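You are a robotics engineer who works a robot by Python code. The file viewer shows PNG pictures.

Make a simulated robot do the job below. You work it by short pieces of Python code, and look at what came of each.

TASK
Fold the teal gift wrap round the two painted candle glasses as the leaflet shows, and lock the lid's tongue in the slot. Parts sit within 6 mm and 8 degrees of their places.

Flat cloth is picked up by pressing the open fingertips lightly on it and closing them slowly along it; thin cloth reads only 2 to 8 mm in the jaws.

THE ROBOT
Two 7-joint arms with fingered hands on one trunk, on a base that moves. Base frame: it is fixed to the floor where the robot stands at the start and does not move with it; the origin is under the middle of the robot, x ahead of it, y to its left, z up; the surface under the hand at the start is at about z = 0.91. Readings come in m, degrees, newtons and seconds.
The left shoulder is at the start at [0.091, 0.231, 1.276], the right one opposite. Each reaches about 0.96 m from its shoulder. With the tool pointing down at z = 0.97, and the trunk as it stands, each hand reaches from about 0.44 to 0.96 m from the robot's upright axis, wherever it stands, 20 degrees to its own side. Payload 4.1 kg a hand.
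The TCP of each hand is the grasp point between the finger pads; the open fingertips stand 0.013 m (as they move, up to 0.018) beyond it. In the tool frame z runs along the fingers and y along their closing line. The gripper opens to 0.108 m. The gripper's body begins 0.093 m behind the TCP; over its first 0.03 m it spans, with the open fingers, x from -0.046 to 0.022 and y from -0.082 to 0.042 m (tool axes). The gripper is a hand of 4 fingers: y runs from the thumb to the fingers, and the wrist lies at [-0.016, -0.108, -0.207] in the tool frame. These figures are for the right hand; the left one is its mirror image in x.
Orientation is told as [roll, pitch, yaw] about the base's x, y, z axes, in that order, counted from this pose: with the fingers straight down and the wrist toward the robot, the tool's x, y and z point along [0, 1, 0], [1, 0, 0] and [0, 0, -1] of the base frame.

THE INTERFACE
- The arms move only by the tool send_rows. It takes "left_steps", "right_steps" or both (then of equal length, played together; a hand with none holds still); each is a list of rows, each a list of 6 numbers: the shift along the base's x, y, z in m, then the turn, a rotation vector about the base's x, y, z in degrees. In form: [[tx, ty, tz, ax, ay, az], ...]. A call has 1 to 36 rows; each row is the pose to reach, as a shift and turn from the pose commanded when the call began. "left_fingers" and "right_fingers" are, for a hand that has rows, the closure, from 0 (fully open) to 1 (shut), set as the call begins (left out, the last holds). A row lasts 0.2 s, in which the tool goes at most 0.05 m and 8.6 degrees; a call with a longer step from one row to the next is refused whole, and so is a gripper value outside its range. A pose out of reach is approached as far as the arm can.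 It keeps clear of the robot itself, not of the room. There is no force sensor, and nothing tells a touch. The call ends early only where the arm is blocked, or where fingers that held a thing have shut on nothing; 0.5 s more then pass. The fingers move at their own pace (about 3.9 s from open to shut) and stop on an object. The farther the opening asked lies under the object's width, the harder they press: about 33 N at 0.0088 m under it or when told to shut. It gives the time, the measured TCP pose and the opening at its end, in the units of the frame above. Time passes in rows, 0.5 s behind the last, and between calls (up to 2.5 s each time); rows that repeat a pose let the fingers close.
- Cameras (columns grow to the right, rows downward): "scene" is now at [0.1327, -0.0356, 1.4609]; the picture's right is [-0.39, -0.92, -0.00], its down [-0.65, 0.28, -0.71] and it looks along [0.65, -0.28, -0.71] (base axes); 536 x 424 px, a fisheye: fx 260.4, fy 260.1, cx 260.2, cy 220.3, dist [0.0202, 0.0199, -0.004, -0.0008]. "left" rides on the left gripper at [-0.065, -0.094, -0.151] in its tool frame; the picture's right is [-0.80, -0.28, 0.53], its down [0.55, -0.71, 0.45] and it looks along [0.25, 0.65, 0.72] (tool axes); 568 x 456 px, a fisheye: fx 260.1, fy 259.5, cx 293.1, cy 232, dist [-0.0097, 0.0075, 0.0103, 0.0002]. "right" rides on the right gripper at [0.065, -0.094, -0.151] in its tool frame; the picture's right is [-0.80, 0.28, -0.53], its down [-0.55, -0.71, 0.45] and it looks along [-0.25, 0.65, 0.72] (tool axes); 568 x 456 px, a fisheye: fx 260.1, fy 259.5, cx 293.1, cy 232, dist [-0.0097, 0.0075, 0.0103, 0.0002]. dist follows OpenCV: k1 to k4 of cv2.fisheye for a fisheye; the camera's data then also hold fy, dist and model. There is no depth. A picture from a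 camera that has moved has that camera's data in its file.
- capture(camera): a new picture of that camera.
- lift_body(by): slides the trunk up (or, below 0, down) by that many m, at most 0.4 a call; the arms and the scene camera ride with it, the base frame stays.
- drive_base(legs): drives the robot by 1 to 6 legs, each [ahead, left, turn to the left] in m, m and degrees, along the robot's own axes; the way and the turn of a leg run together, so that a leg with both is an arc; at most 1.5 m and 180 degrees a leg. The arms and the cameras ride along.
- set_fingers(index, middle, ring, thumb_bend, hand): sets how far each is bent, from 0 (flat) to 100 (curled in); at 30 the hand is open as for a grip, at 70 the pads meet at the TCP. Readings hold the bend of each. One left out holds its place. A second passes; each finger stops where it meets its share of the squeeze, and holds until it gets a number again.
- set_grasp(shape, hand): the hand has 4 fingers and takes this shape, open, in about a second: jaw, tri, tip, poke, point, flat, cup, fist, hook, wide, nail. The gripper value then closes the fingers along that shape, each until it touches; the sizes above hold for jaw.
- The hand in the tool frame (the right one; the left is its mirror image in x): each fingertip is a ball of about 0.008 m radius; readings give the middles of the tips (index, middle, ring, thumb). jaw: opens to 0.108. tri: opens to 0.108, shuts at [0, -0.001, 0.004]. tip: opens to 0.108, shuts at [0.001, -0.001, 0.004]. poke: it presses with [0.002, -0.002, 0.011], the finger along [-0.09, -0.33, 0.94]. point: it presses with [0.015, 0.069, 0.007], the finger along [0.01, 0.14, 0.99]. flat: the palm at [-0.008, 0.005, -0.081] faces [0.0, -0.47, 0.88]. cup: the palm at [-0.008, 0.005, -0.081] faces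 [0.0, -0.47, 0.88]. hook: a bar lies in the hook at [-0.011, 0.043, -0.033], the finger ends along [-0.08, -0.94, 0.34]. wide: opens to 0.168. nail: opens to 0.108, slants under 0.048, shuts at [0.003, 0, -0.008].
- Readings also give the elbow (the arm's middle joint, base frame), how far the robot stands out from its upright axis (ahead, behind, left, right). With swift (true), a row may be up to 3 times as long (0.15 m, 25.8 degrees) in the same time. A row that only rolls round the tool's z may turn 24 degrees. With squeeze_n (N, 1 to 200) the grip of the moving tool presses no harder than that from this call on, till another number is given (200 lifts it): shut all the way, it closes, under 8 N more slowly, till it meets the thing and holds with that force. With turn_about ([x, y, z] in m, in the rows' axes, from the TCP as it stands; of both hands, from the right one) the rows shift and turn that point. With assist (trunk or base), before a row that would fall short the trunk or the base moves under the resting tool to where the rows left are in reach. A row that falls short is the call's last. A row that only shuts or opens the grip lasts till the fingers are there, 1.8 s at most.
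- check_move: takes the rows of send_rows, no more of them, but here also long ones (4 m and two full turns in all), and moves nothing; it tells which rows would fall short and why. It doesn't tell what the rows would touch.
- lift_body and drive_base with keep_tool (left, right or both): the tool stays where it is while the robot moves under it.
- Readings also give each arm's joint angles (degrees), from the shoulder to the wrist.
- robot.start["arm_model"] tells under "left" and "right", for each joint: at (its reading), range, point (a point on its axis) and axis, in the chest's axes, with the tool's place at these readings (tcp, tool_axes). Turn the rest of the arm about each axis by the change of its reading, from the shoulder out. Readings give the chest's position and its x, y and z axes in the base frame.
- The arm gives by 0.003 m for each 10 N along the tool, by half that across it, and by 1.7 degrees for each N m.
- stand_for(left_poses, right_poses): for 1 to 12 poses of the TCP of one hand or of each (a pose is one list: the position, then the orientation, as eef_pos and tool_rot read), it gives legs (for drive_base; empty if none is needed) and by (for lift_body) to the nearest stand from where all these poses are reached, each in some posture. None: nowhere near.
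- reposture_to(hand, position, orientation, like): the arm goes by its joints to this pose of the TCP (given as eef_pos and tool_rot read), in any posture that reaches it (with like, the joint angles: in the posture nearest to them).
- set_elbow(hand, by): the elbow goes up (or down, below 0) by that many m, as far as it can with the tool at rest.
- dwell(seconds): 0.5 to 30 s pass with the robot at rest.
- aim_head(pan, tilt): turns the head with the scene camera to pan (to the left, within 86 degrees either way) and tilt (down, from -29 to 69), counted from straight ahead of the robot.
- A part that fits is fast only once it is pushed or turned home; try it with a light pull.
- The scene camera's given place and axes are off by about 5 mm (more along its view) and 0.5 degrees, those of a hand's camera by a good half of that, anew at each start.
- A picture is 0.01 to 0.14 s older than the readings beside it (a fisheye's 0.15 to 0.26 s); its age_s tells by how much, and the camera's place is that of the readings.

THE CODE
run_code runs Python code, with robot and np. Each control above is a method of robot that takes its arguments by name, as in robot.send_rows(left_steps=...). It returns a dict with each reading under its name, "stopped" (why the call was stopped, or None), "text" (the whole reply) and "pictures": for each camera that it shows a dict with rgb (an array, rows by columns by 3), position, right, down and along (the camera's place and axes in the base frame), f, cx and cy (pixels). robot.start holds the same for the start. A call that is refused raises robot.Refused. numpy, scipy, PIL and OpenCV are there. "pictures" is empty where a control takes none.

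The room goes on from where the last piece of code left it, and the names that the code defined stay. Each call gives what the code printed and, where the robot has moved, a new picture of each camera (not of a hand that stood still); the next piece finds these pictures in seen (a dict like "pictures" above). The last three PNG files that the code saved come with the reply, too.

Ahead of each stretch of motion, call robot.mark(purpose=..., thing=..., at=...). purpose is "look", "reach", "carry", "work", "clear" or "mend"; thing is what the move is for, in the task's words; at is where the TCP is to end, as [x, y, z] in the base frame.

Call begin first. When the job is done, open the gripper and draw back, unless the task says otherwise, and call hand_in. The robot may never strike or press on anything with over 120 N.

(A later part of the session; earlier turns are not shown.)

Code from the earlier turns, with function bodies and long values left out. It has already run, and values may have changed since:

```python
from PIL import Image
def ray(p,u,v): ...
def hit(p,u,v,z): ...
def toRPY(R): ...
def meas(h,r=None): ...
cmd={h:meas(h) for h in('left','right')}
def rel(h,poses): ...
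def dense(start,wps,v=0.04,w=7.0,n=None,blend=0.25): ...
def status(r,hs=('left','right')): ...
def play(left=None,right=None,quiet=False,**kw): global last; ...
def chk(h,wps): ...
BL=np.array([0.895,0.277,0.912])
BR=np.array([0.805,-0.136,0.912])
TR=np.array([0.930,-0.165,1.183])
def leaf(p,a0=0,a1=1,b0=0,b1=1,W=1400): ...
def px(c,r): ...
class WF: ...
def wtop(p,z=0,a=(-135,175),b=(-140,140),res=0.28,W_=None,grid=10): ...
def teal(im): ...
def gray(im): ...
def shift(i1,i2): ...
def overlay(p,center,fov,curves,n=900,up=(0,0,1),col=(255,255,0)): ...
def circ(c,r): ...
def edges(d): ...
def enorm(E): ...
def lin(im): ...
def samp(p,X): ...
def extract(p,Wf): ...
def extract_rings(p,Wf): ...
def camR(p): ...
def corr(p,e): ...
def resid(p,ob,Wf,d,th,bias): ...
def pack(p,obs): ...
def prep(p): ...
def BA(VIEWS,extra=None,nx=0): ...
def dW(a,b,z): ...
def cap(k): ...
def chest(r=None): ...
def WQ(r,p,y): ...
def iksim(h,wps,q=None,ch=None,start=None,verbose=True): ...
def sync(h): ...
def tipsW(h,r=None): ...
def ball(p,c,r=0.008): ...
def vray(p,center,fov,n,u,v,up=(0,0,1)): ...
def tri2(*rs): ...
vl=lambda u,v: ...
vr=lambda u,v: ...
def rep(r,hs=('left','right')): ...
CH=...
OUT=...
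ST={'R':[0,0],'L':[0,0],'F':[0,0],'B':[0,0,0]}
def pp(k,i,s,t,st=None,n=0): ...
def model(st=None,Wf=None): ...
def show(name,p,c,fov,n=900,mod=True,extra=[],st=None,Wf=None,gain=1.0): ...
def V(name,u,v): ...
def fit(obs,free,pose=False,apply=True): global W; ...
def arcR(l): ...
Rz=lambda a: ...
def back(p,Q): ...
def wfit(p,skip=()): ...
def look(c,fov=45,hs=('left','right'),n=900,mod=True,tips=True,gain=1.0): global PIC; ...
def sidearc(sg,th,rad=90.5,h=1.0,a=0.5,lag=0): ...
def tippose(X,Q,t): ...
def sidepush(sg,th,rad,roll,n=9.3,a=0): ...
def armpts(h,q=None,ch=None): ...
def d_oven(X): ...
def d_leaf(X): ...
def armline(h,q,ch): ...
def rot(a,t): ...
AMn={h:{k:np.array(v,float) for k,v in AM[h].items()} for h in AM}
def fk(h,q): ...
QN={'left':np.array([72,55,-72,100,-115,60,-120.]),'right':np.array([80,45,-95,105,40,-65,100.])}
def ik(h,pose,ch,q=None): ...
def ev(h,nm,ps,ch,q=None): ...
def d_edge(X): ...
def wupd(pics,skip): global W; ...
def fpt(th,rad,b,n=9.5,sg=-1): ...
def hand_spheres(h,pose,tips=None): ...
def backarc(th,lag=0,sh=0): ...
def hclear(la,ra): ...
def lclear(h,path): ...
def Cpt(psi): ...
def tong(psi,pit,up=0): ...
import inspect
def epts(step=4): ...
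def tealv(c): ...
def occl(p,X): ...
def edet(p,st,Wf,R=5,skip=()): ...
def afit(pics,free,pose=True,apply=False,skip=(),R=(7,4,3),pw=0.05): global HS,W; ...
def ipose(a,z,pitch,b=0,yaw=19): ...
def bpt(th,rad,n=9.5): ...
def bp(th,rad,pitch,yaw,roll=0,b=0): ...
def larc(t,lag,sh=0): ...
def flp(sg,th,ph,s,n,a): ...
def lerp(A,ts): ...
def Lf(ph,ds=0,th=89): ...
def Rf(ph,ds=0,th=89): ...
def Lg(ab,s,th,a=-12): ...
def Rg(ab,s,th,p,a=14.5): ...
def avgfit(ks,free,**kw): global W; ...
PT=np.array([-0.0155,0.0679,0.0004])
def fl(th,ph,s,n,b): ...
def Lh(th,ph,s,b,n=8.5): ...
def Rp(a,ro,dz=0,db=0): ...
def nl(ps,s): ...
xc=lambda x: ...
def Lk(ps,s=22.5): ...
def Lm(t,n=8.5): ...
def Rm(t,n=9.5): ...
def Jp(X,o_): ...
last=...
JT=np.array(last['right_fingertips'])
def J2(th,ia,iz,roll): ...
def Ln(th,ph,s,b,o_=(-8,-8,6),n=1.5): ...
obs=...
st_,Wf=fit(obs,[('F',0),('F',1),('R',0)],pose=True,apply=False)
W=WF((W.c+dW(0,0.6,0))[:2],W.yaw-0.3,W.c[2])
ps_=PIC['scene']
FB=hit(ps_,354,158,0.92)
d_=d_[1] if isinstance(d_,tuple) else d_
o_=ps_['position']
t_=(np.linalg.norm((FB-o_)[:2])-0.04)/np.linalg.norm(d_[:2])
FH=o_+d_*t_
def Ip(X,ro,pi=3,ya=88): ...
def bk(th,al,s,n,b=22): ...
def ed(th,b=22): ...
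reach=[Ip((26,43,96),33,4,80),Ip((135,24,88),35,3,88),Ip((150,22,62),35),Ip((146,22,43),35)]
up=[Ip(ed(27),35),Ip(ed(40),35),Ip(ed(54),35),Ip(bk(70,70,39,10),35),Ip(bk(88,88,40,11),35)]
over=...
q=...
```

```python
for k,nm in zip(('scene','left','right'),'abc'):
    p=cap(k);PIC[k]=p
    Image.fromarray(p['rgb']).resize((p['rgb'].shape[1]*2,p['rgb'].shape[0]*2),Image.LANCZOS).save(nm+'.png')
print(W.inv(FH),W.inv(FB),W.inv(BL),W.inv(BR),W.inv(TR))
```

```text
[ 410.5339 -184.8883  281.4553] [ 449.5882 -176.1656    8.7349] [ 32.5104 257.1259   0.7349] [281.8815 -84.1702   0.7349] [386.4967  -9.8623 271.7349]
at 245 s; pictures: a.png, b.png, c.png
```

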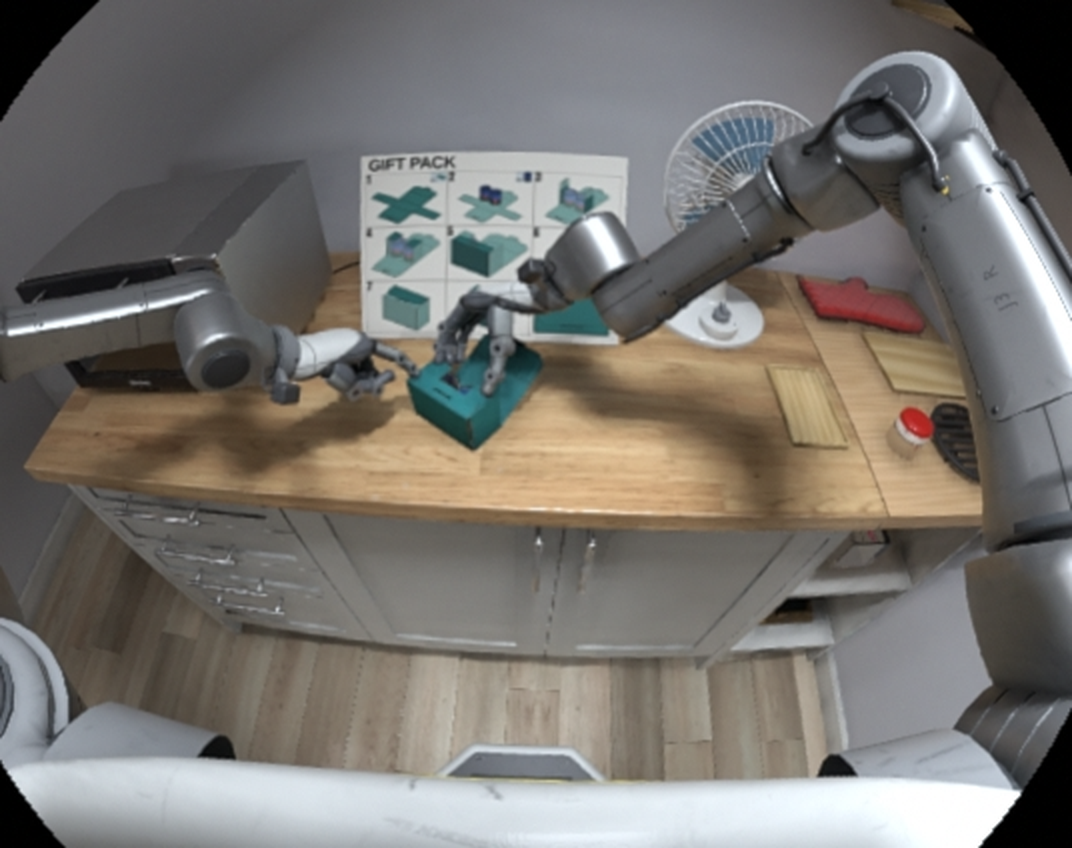

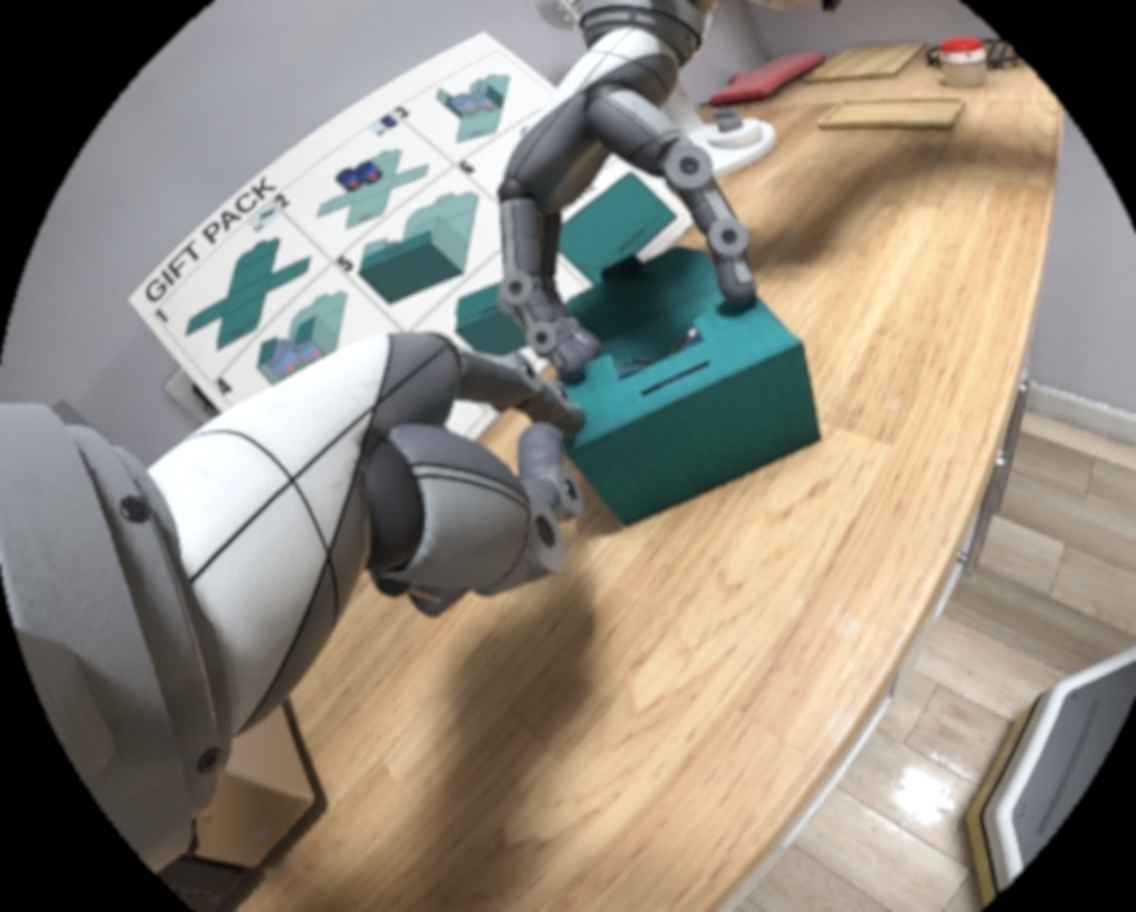

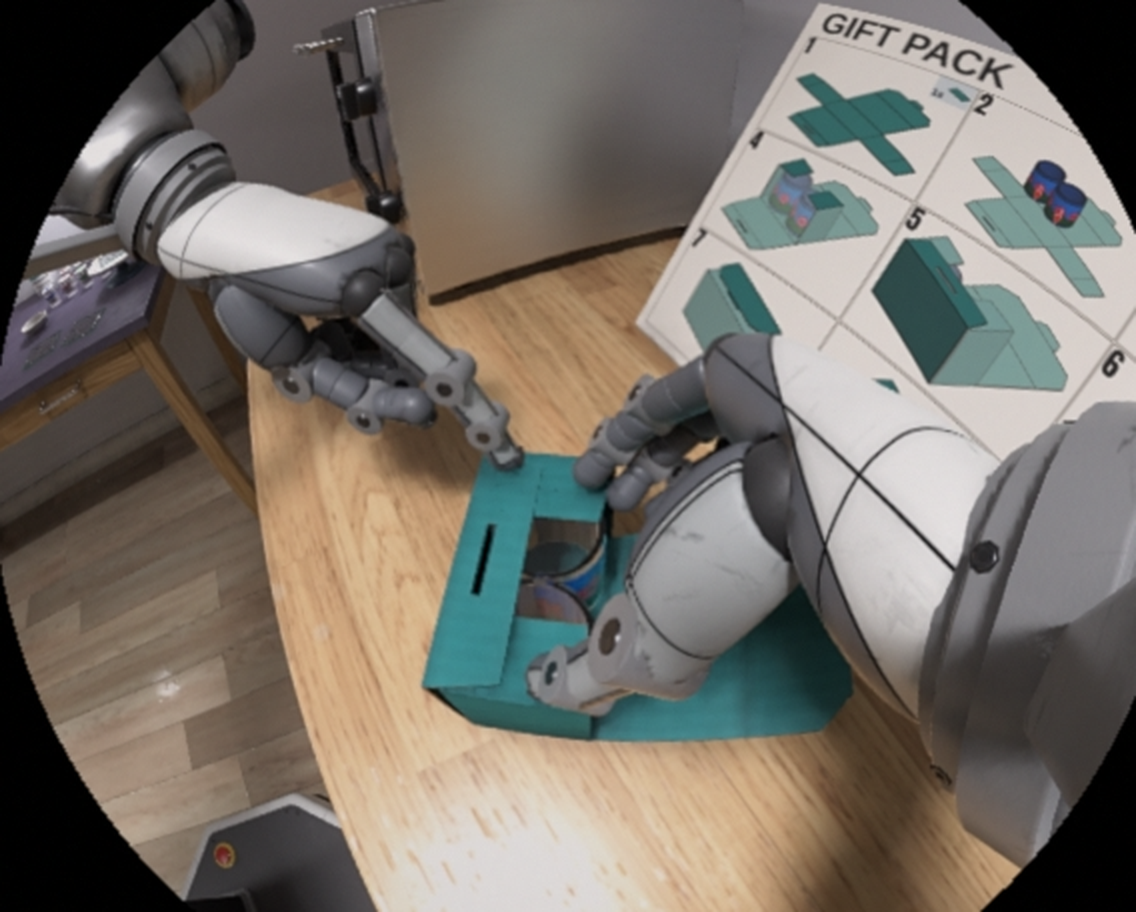

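```python
pL,QLm=meas('left')
for nm,(u,v) in dict(MCP=(358,290),PIP=(447,383),DIP=(484,436),tip=(508,456)).items():
    o=np.array(PIC['right']['position']);d=ray(PIC['right'],u/2,v/2)
    d=d[1] if isinstance(d,tuple) else d
    ol=QLm.T@(o-pL);dl=QLm.T@d
    print(nm,[((ol+dl*((x-ol[0])/dl[0]))*1000).round(1) for x in(-0.015,-0.022)])
print(last['left_fingertips'])
JO=np.array([[0.009,0.061,0.004],[-0.01,0.062,0.004],[-0.028,0.062,0],[-0.007,-0.061,0.002]])
def Io(X,ro,pi,ya): return tippose(X,WQ(ro,pi,ya),JO[0])
ch=chest();q0=np.array(last['right_joint angles']);print(QN)
def lc2(p,t=JO):
    c,r=hand_spheres('right',p,t);return round(1000*(d_leaf(c)-r).min())
for o in[(15,0,50),(10,0,45),(10,5,40),(20,0,60),(10,0,60),(5,0,35)]:
    ps=Io((146,28,43),*o);q=ev('right',o,ps,ch,q0);ln,_=armline('right',q,ch);print('      fan',np.linalg.norm(ln-FH,axis=1).min().round(3),'leaf',lc2(ps),'thumb',W.inv(ps[0]+ps[1]@JO[3]).round())
for o in[(0,-10,75),(-3,-10,70),(-3,-5,65),(-3,-10,60),(-3,-10,80)]:
    ps=Io((-10,28,78),*o);q=ev('right',o,ps,ch,q0);print('      thumb',W.inv(ps[0]+ps[1]@JO[3]).round())
```

```text
MCP [array([-15. ,  32.9, -86.5]), array([-22.,  37., -89.])]
PIP [array([-15. ,  55.3, -39.5]), array([-22. ,  58.4, -44. ])]
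DIP [array([-15. ,  63.3, -10.2]), array([-22. ,  66. , -15.9])]
tip [array([-15. ,  71. ,   2.6]), array([-22. ,  73.4,  -3.7])]
[[-0.0151, 0.0686, -0.0009], [0.0116, -0.0068, -0.0608], [0.0266, -0.0112, -0.0674], [-0.0117, 0.0351, -0.0301]]
{'left': array([  72.,   55.,  -78.,  100., -115.,   60., -120.]), 'right': array([  80.,   45., -122.,  105.,   40.,  -65.,  100.])}
   r (15, 0, 50)    [ 100.   38. -121.  100.   36.  -27.  120.] e0.000 marg 26 oven 0.46 leaf 0.23 trunk 0.56 [ 0.45 -0.26  1.34]
      fan 0.312 leaf 38 thumb [ 80. -76.  41.]
   r (10, 0, 45)    [ 102.   34. -122.  102.   41.  -36.  120.] e0.000 marg 25 oven 0.43 leaf 0.24 trunk 0.54 [ 0.45 -0.23  1.35]
      fan 0.329 leaf 38 thumb [ 71. -70.  42.]
   r (10, 5, 40)    [ 105.   32. -122.  100.   54.  -36.  117.] e0.000 marg 25 oven 0.42 leaf 0.24 trunk 0.54 [ 0.46 -0.21  1.37]
      fan 0.338 leaf 37 thumb [ 63. -63.  53.]
   r (20, 0, 60)    [  97.   41. -120.   96.   38.  -13.  108.] e0.000 marg 27 oven 0.49 leaf 0.20 trunk 0.58 [ 0.44 -0.28  1.33]
      fan 0.265 leaf 38 thumb [ 99. -86.  39.]
   r (10, 0, 60)    [ 100.   38. -122.   99.   42.  -23.  103.] e0.000 marg 25 oven 0.46 leaf 0.22 trunk 0.57 [ 0.44 -0.26  1.35]
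      fan 0.296 leaf 39 thumb [ 99. -86.  42.]
   r (5, 0, 35)     [ 106.   28. -122.  101.   50.  -47.  124.] e0.000 marg 25 oven 0.39 leaf 0.25 trunk 0.52 [ 0.47 -0.19  1.37]
      fan 0.353 leaf 39 thumb [ 55. -55.  44.]
   r (0, -10, 75)   [ 104.   34. -121.  116.   16.  -41.  117.] e0.000 marg 26 oven 0.41 leaf 0.35 trunk 0.46 [ 0.45 -0.22  1.37]
      thumb [-26. -93.  59.]
   r (-3, -10, 70)  [ 107.   30. -121.  118.   21.  -49.  119.] e0.000 marg 26 oven 0.40 leaf 0.36 trunk 0.44 [ 0.46 -0.2   1.38]
      thumb [-36. -91.  60.]
   r (-3, -5, 65)   [ 112.   27. -121.  118.   33.  -48.  119.] e0.000 marg 26 oven 0.38 leaf 0.36 trunk 0.43 [ 0.46 -0.17  1.4 ]
      thumb [-47. -89.  70.]
   r (-3, -10, 60)  [ 110.   25. -121.  119.   29.  -58.  127.] e0.000 marg 25 oven 0.39 leaf 0.38 trunk 0.42 [ 0.47 -0.16  1.39]
      thumb [-57. -84.  60.]
   r (-3, -10, 80)  [ 104.   34. -121.  116.   15.  -39.  112.] e0.000 marg 26 oven 0.41 leaf 0.34 trunk 0.47 [ 0.45 -0.23  1.37]
      thumb [-15. -94.  60.]
at 245 s; pictures: none, as the robot has not moved
```

```python
pl_,Ql_=cmd['left'];Lp=[(pl_+dW(0,0,-z),Ql_) for z in(0.8,1.5)]
pr_,Qr_=cmd['right']
e_=Ip((28,41,100),30,4,76)
Rp_=[(pr_+dW(0,0,0.5),Qr_),(pr_+dW(0,0,3),Qr_),(pr_+dW(0.5,0,8),Qr_)]+lerp([(pr_+dW(0.5,0,8),Qr_),e_],[0.45,0.82,1])
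print(hclear(Lp,Rp_))
robot.mark(purpose='clear',thing='dust flaps of the teal gift wrap',at=list(map(float,e_[0])))
r=play(left=Lp,right=Rp_);rep(r)
look((30,0,50),62,gain=1.3)
```

```text
[10.  9. 10. 15. 21. 24.]
t 246.6 stopped None
left [0.6627, 0.2372, 0.9745] [-8.1, -7.6, -42.1] w 0.0 err mm [ 0.8 -0.3  4.6] bend [27.0, 99.0, 100.0, 99.0] q [72.0, 78.4, -85.3, 111.5, -104.4, 25.4, -150.5] elb [0.4619, 0.6335, 1.2896]
right [0.6937, 0.1092, 1.0123] [29.9, 3.8, 27.6] w 0.0735 err mm [-2.2  1.8 -1.2] bend [43.0, 43.0, 43.0, 43.0] q [111.1, 32.7, -131.3, 97.6, 51.8, 9.9, 104.3] elb [0.447, -0.2072, 1.4013]
left TCP [-91.8  56.9  63.2] cmd [-92.6  56.5  58.7] rpy [-8.1 -7.6  6.3] idx [-22.3  49.6  75. ] th [-60.5  53.   99. ] [-15.1  69.2  -0.5 -11.7  35.1 -30.1]
right TCP [ 24.6  -4.8 101. ] cmd [ 27.4  -4.4 102.3] rpy [29.9  3.8 76. ] idx [25.1 40.5 98.9] th [ 17.  -48.7  99.4] [  9.4  44.2   4.5  -5.1 -44.2   2.4]
at 247 s; pictures: scene, right, a.png, b.png
```

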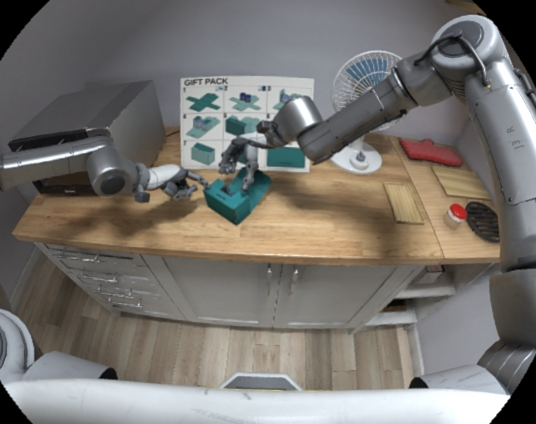

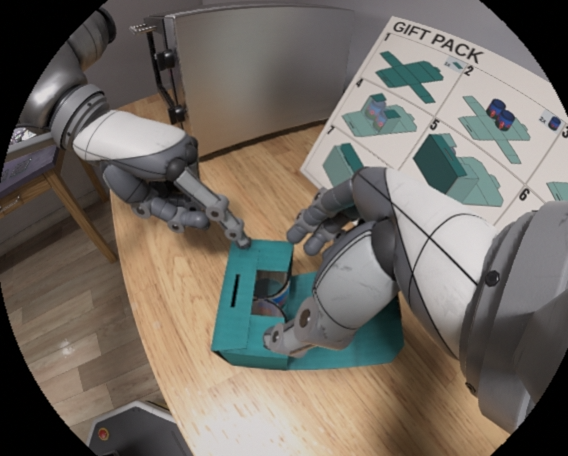

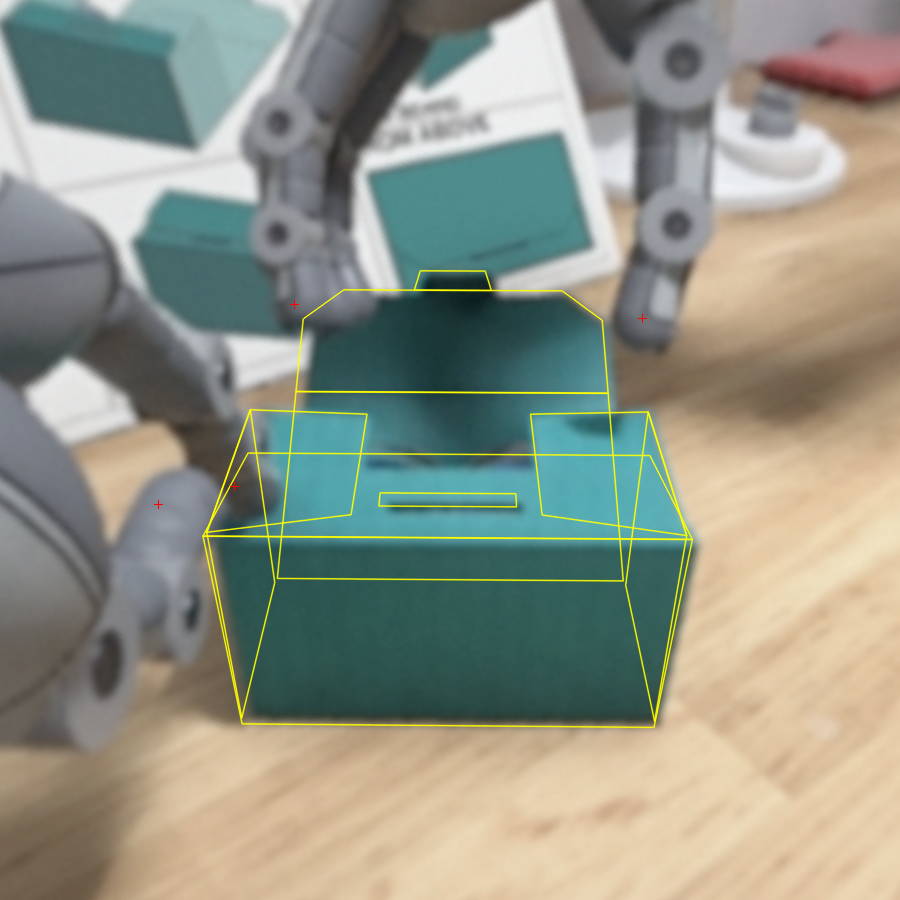

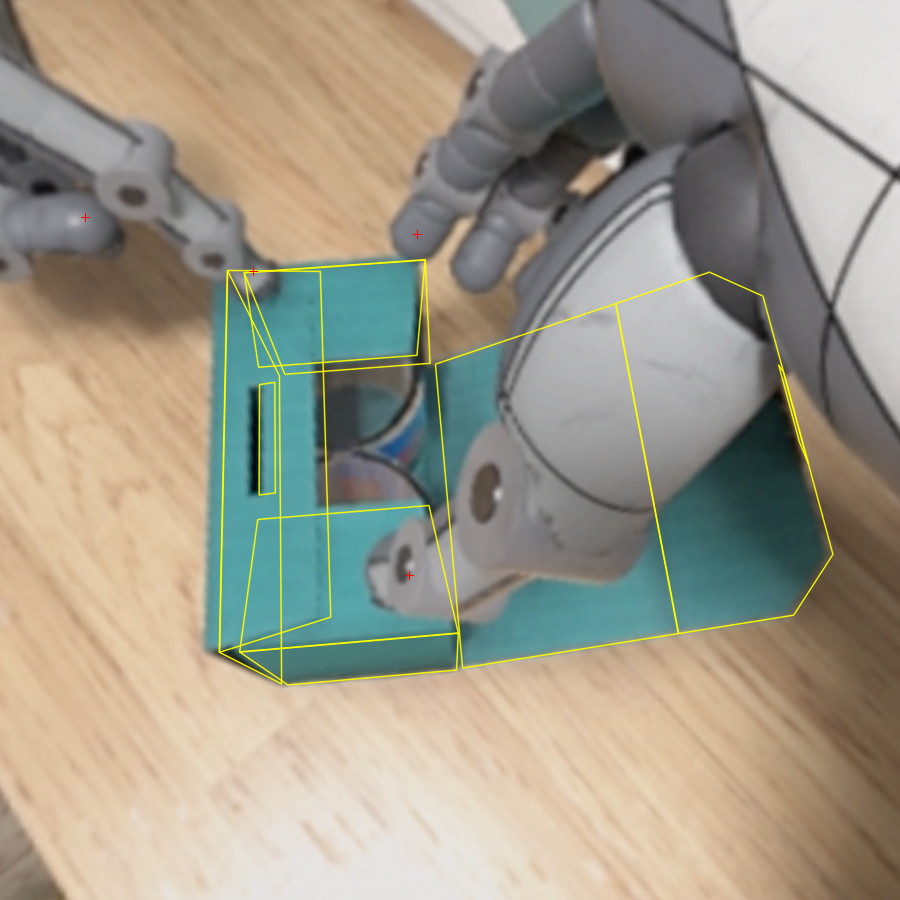

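```python
FR=[('F',0),('F',1),('R',0),('L',0),('B',0)]
afit([PIC['right']],FR,True,False);afit([PIC['left']],FR,True,False);afit([PIC['right']],FR,False,False)
def edg(th,off,b=28): return np.array(bk(th,th,45.4,0.4,b))+[off[0],0,off[1]]
wps=[Io((100,36,112),25,5,66),Io((148,28,84),22,5,60),Io((148,28,40),22,5,60),Io((143,28,35),22,5,60)]
reach=dense(cmd['right'],wps,v=0.03,w=6,blend=0.12)
for p in reach: print(W.inv(p[0]+p[1]@JO[0]).round(),W.inv(p[0]+p[1]@JO[2]).round(),W.inv(p[0]+p[1]@JO[3]).round(),lc2(p))
ths=np.linspace(25,91,12)
up=[Io(edg(t,(np.interp(t,[27,91],[5.2,9.5]),np.interp(t,[27,91],[-12.4,-8]))),np.interp(t,[27,91],[22,6]),np.interp(t,[27,91],[5,0]),np.interp(t,[27,91],[60,72])) for t in ths]
print([np.hypot(*(W.inv(p[0]+p[1]@JO[0])[[0,2]]-[29.3,0])).round(1) for p in up])
chk('right',reach+up+[Io((10,28,104),2,-2,75),Io((-10,28,78),-2,-3,75)]);
```

```text
{'F0': 90.7, 'F1': 64.3, 'R0': 90.8, 'L0': 90.5, 'B0': 25.5} [-2.2  0.7 -0.1] mad 0.2 {'R0': 16, 'R1': 7, 'L0': 6, 'L1': 12, 'F0': 16, 'F1': 7, 'B0': 12, 'B1': 10}
{'F0': 88.2, 'F1': 83.6, 'R0': 89.6, 'L0': 89.6, 'B0': 25.6} [ 2.  -2.  -0.7] mad 0.18 {'R0': 14, 'R1': 3, 'L0': 15, 'L1': 2, 'F0': 28, 'F1': 6, 'B0': 2, 'B1': 10}
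{'F0': 89.5, 'F1': 62.9, 'R0': 91.0, 'L0': 89.9, 'B0': 29.8} [] mad 0.34 {'R0': 16, 'R1': 7, 'L0': 8, 'L1': 13, 'F0': 16, 'F1': 5, 'B0': 14, 'B1': 9}
[ 43.  54. 101.] [76. 45. 86.] [ 24. -68. 104.] 118
[ 62.  48. 105.] [95. 37. 91.] [ 38. -73. 109.] 109
[ 92.  39. 110.] [124.  25.  97.] [ 59. -80. 115.] 96
[119.  33. 101.] [151.  17.  90.] [ 79. -83. 107.] 77
[142.  29.  85.] [174.  12.  74.] [ 96. -85.  91.] 56
[148.  28.  60.] [179.  10.  50.] [101. -85.  67.] 42
[147.  28.  42.] [178.  10.  32.] [ 99. -85.  49.] 35
[143.  28.  35.] [174.  10.  25.] [ 96. -85.  42.] 35
[np.float64(116.3), np.float64(115.2), np.float64(114.4), np.float64(113.5), np.float64(112.8), np.float64(112.0), np.float64(111.3), np.float64(110.6), np.float64(110.0), np.float64(109.3), np.float64(108.7), np.float64(108.1)]
every row is in reach
right fingertips at the last pose, as now bent (base frame): [[0.679, 0.15, 0.987], [0.688, 0.133, 0.988], [0.696, 0.117, 0.993], [0.607, 0.098, 0.984]]
at 247 s; pictures: scene
```

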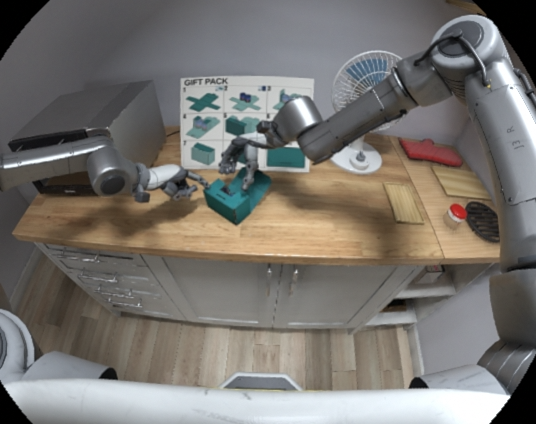

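```python
ST['B'][0]=25.6
wps=[Io((100,36,112),25,5,66),Io((151,28,86),22,5,60),Io((151,28,42),22,5,60),Io((147,28,34),22,5,60)]
reach=dense(cmd['right'],wps,v=0.026,w=6,blend=0.12)
robot.mark(purpose='reach',thing='back wall and lid of the teal gift wrap',at=list(map(float,reach[-1][0])))
r=play(right=reach,right_fingers=0.0);rep(r)
look((50,0,45),66,gain=1.3)
```

```text
t 249.6 stopped None
right [0.7414, 0.0184, 0.951] [22.1, 4.5, 11.9] w 0.106 err mm [-0.5  0.9  0.1] bend [32.0, 30.0, 30.0, 31.0] q [101.1, 37.6, -126.6, 94.7, 48.6, -6.9, 104.8] elb [0.4449, -0.2577, 1.3447]
left TCP [-91.7  57.1  63.7] cmd [-92.6  56.5  58.7] rpy [-8.2 -7.7  6.3] idx [-23.4  50.   75.1] th [-60.5  53.2  99.6] [-14.8  68.1  -0.2 -11.7  35.1 -30.1]
right TCP [124.2 -29.4  39.7] cmd [125.2 -29.5  39.7] rpy [22.1  4.5 60.3] idx [144.7  24.6  33.4] th [ 99.1 -85.6  40.6] [  7.5  57.4   5.   -7.1 -61.2   1.4]
at 250 s; pictures: scene, right, a.png, b.png
```

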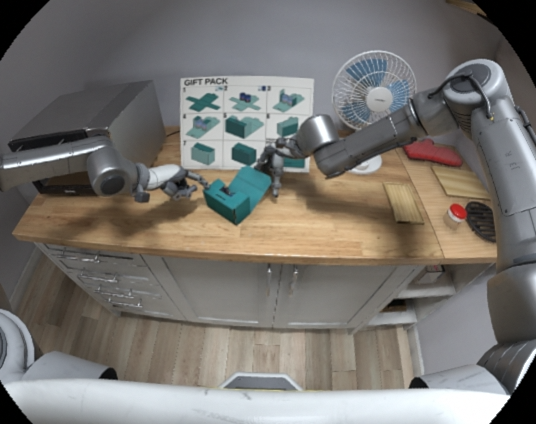

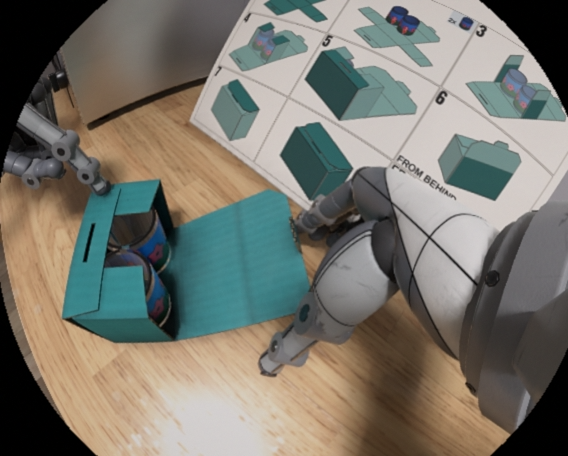

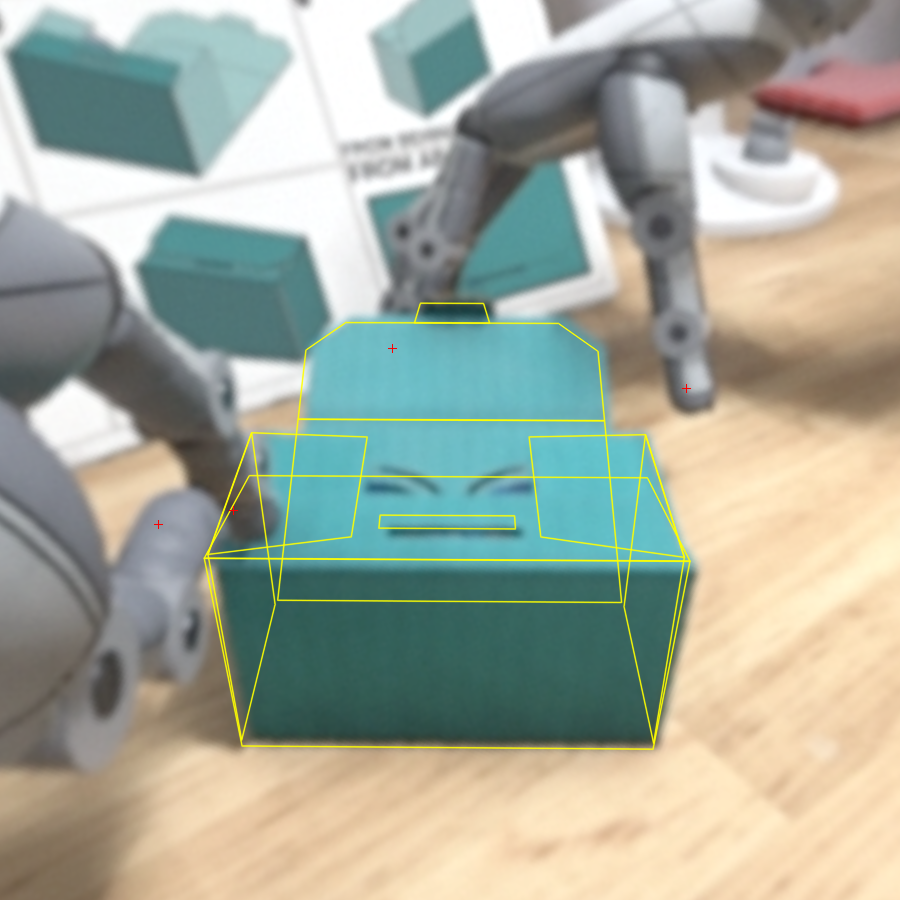

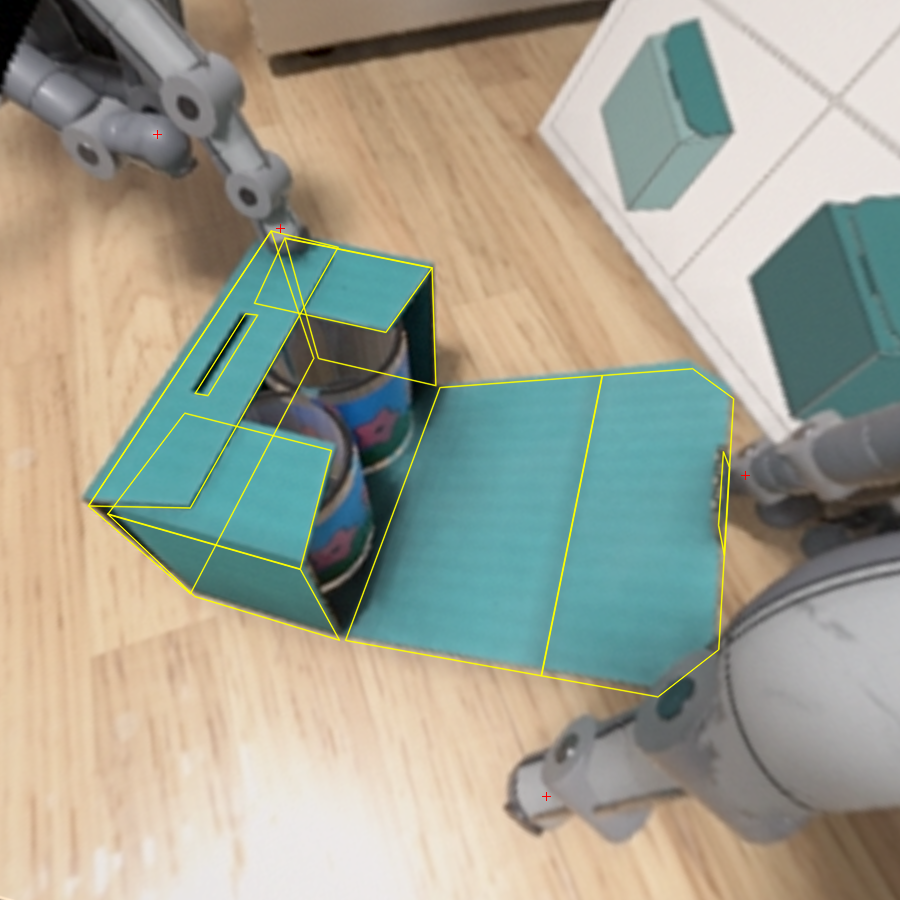

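```python
st,Wf=afit([PIC['right']],FR+[('B',1)],True,False,R=(4,3,2))
show('a',PIC['right'],(130,10,50),26,900,False,gain=1.3)
show('b',PIC['right'],(130,10,50),26,900,True,st=st,Wf=Wf,gain=1.3)
show('c',PIC['right'],(0,0,50),32,900,True,st=st,Wf=Wf,gain=1.3)
print(W.inv(PIC['right']['position']),last['right_fingertips'])
```

```text
{'F0': 89.0, 'F1': 80.5, 'R0': 91.0, 'L0': 90.7, 'B0': 27.5, 'B1': 0.8} [-0.2  1.4 -0.1] mad 0.2 {'R0': 29, 'R1': 10, 'L0': 1, 'L1': 10, 'F0': 15, 'F1': 9, 'B0': 34, 'B1': 28}
[ 78.5759 -98.7151 211.7143] [[0.0075, 0.0574, 0.005], [-0.0096, 0.0605, 0.004], [-0.0284, 0.0622, 0.0017], [-0.0071, -0.0612, 0.0014]]
at 250 s; pictures: a.png, b.png, c.png
```

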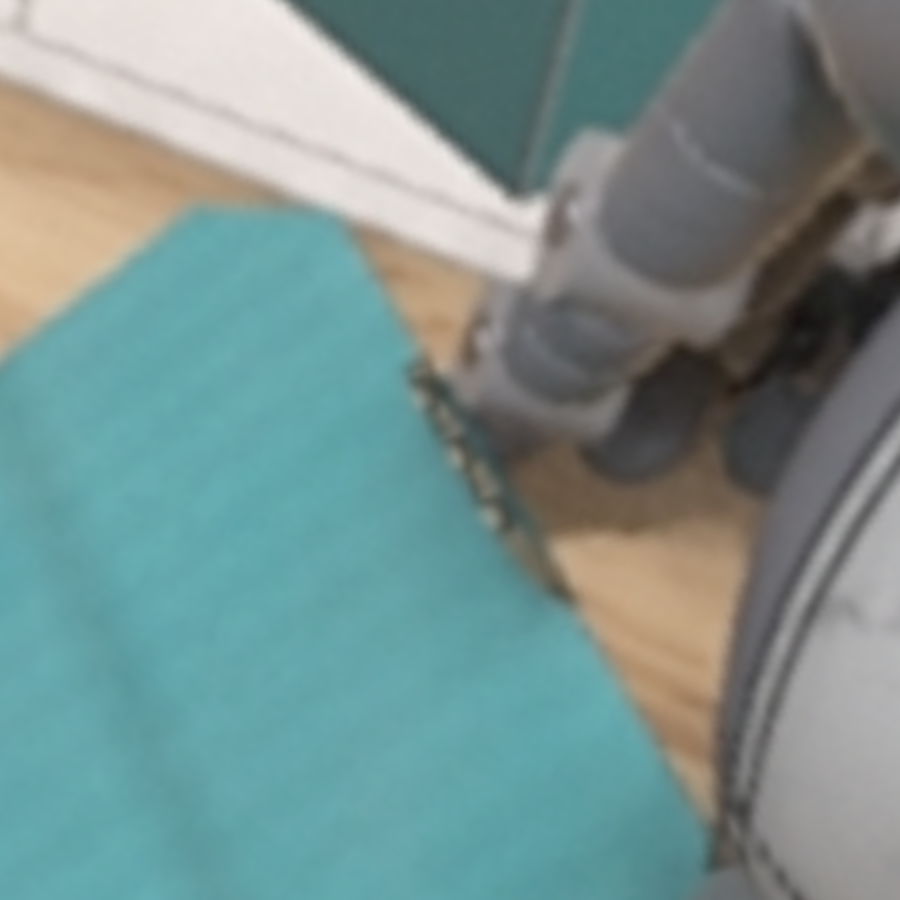

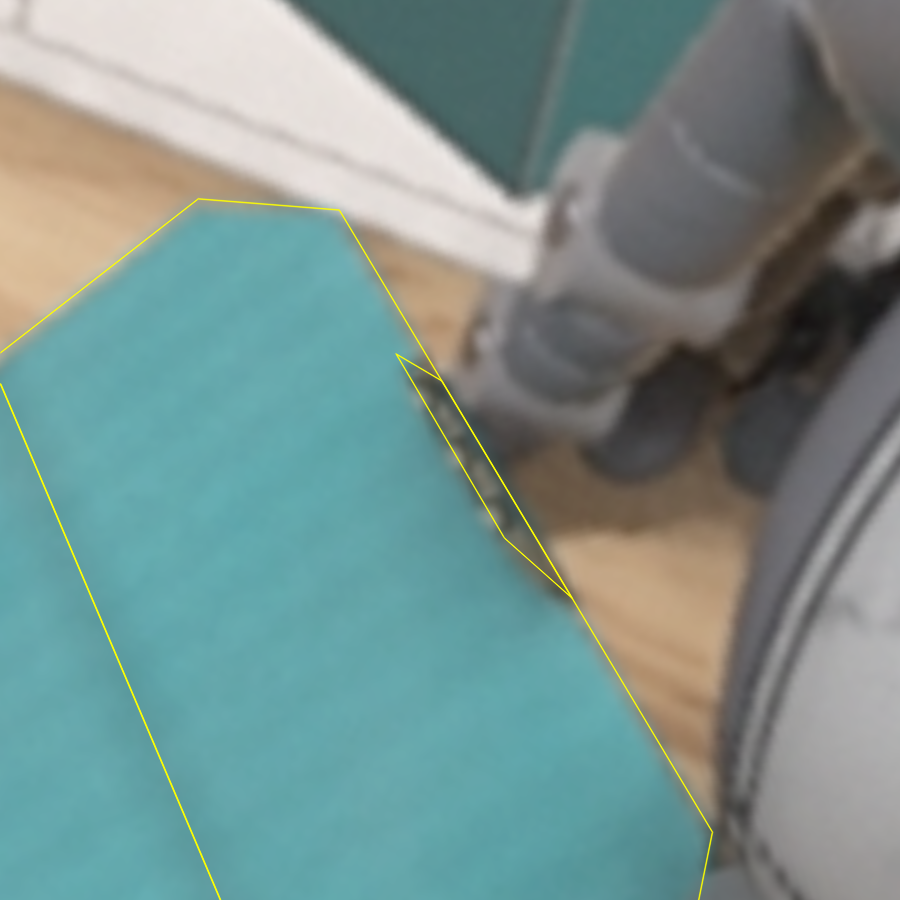

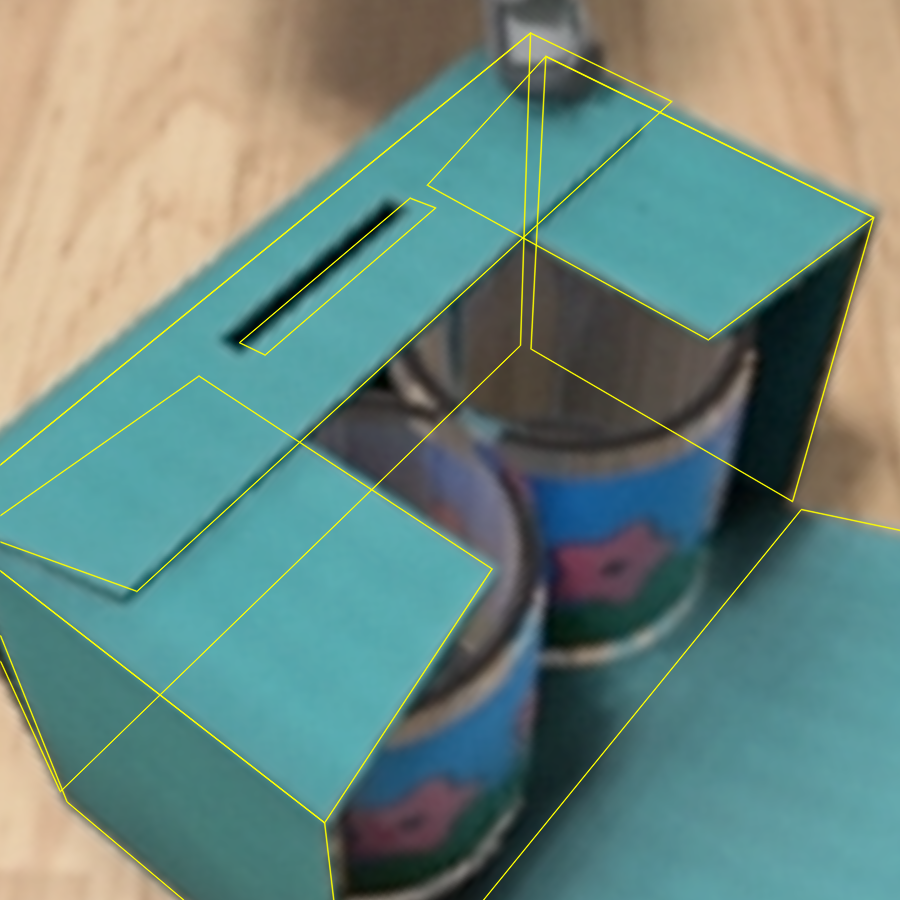

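```python
ST.update(st);W=Wf;ST['B']=[27.5,0.5,88]
fit([(('F',1,28.3,-50.5),V('c',122,598)),(('F',1,0,56),V('c',480,52)),(('F',1,12.6,-16.3),V('c',230,345)),(('F',1,12.6,16.3),V('c',398,205))],[('F',0),('F',1)])
st,Wf=afit([PIC['right']],FR,True,True,R=(3,2,2))
afit([PIC['left']],FR,True,False)
show('c',PIC['right'],(-10,-5,55),38,900,True,gain=1.3)
show('b',PIC['right'],(-20,0,68),14,900,False,gain=1.3)
print(ST,pp('F',1,10,0),pp('F',1,14.4,0),pp('F',1,28.3,0));rep(last)
```

```text
[84.5 97.9] res [0.8 5.5 0.5 0.4]
{'F0': 89.0, 'F1': 80.9, 'R0': 91.0, 'L0': 90.7, 'B0': 27.5} [-0.  0.  0.] mad 0.21 {'R0': 29, 'R1': 12, 'L0': 1, 'L1': 10, 'F0': 15, 'F1': 10, 'B0': 34, 'B1': 28}
{'F0': 88.0, 'F1': 82.0, 'R0': 89.3, 'L0': 89.5, 'B0': 26.9} [ 1.7 -3.2 -0.3] mad 0.15 {'R0': 14, 'R1': 3, 'L0': 15, 'L1': 2, 'F0': 28, 'F1': 6, 'B0': 2, 'B1': 16, 'B2': 2}
{'R': [90.98748471, 86], 'L': [90.693514388, 87], 'F': [88.957780907, 80.875370634], 'B': [27.513023427, 0.5, 88]} [-20.6939   0.      69.4539] [-16.363    0.      70.2306] [-2.6812  0.     72.6841]
left TCP [-91.6  55.6  63.7] cmd [-92.5  55.   58.7] rpy [-8.2 -7.7  6.4] idx [-23.2  48.6  75.1] th [-60.4  51.8  99.6] [-14.8  68.1  -0.2 -11.7  35.1 -30.1]
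right TCP [124.4 -30.5  39.7] cmd [125.4 -30.7  39.7] rpy [22.1  4.5 60.4] idx [144.9  23.5  33.4] th [ 99.4 -86.9  40.6] [  7.5  57.4   5.   -7.1 -61.2   1.4]
at 250 s; pictures: c.png, b.png
```

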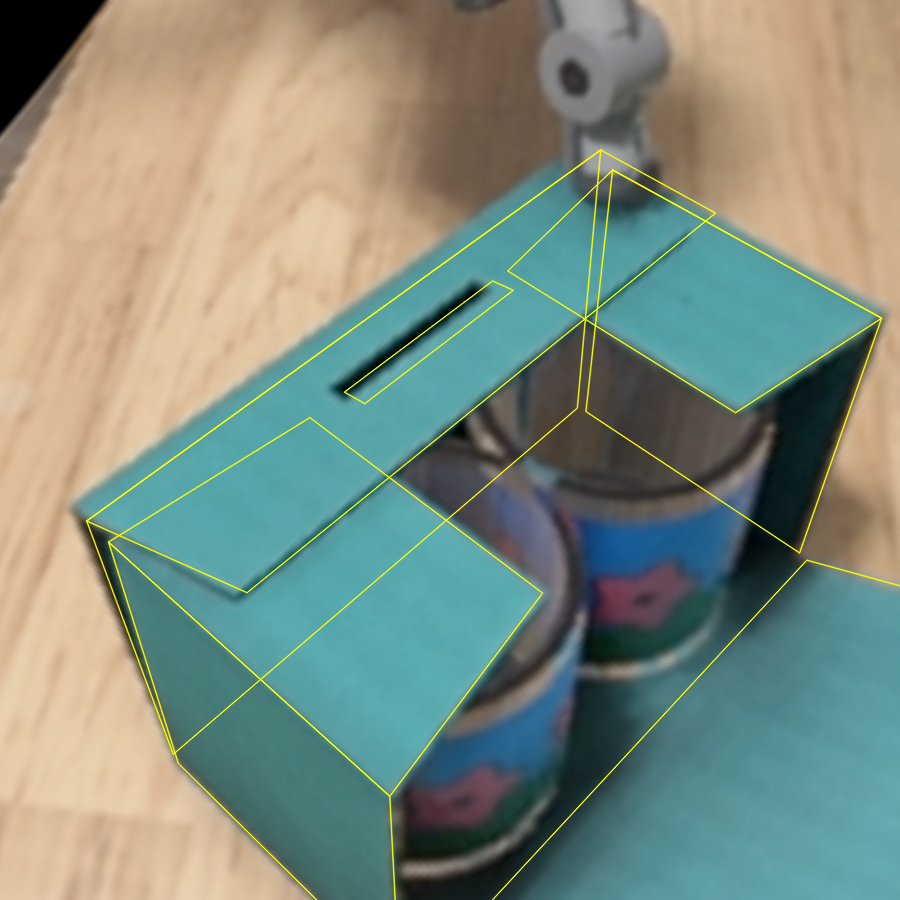

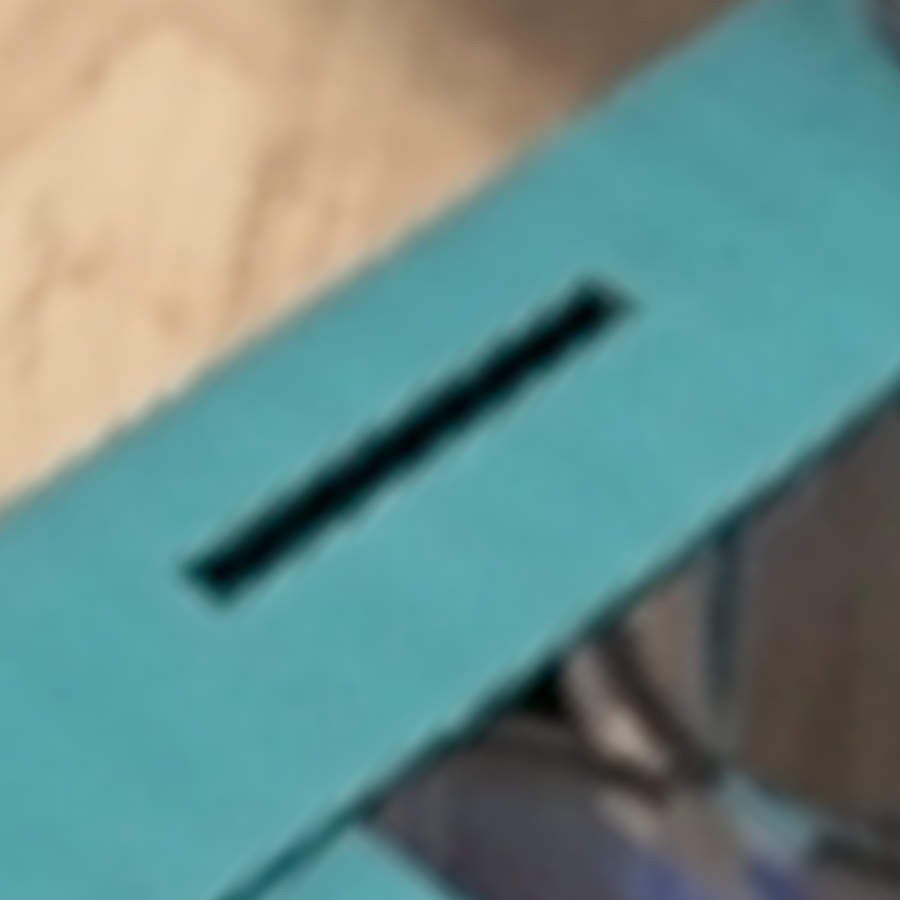

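```python
fit([(('F',1,28.3,-50.5),V('c',236,598)),(('F',1,0,-56),V('c',76,510)),(('F',1,12.4,-16.3),V('c',337,393)),(('F',1,12.4,16.3),V('c',481,286))],[('F',0),('F',1)])
o,d=V('c',620,175);oo=W.inv(o);dd=W.R.T@d;print('left ball',oo+dd*(76-oo[2])/dd[2],pp('F',1,12.2,0))
JO=np.array([[0.008,0.059,0.0046],[-0.0096,0.0605,0.004],[-0.0284,0.0622,0.0012],[-0.007,-0.061,0.0016]])
def upp(t):
    f=lambda a,b:np.interp(t,[27,90],[a,b])
    return Io(edg(t,(f(6,10),f(-12.4,-7)),b=f(26,30)),f(22,6),f(5,0),f(60,72))
ths=[25,28,32,38,45,52,59,66,73,79,84,88,90]
up=[upp(t) for t in ths]
pl_,Ql_=cmd['left'];Lp=[(pl_+dW(a,0,0),Ql_) for a in np.linspace(0,2.5,len(up))]
print(W.inv(cmd['right'][0]+cmd['right'][1]@JO[0]).round(1),[W.inv(p[0]+p[1]@JO[0]).round(1) for p in up[:2]],hclear(Lp,up))
robot.mark(purpose='work',thing='back wall of the teal gift wrap',at=list(map(float,up[-1][0])))
r=play(left=Lp,right=up);rep(r)
ST['B']=[90,0.5,88];ST['F']=[87.3,92.5]
look((5,0,62),56,gain=1.3)
```

```text
[85.8 93.3] res [0.3 1.  0.5 0.8]
left ball [-17.6272  43.979   76.    ] [-22.0981   0.      67.7102]
[146.7  24.7  33.2] [array([140.7,  26. ,  36. ]), array([138.1,  26.1,  41.5])] [140. 136. 130. 122. 111. 101.  90.  78.  67.  57.  49.  43.  39.]
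t 252.7 stopped None
left [0.6658, 0.2333, 0.9733] [-8.2, -7.7, -42.1] w 0.0 err mm [ 2.3 -2.4  3.4] bend [28.0, 99.0, 100.0, 99.0] q [72.0, 78.1, -85.1, 111.1, -104.4, 25.4, -150.5] elb [0.46, 0.6352, 1.2874]
right [0.6795, 0.0909, 1.0221] [5.8, -0.5, 23.9] w 0.1057 err mm [-0.4  0.2 -1.7] bend [30.0, 30.0, 30.0, 31.0] q [113.6, 35.9, -123.9, 111.1, 41.3, -23.6, 104.2] elb [0.4349, -0.2192, 1.4265]
left TCP [-86.7  55.1  62. ] cmd [-90.   55.   58.7] rpy [-8.2 -7.7  6.4] idx [-19.1  47.9  73.2] th [-55.5  51.3  97.9] [-14.9  67.3   0.  -11.7  35.1 -30.1]
right TCP [ 29.1 -28.9 110.8] cmd [ 29.5 -28.7 112.5] rpy [ 5.8 -0.5 72.4] idx [ 38.1  31.9 108.3] th [ 17.2 -89.3 108.2] [  9.4  60.7   4.   -7.1 -61.2   1.4]
at 253 s; pictures: scene, right, a.png, b.png
```

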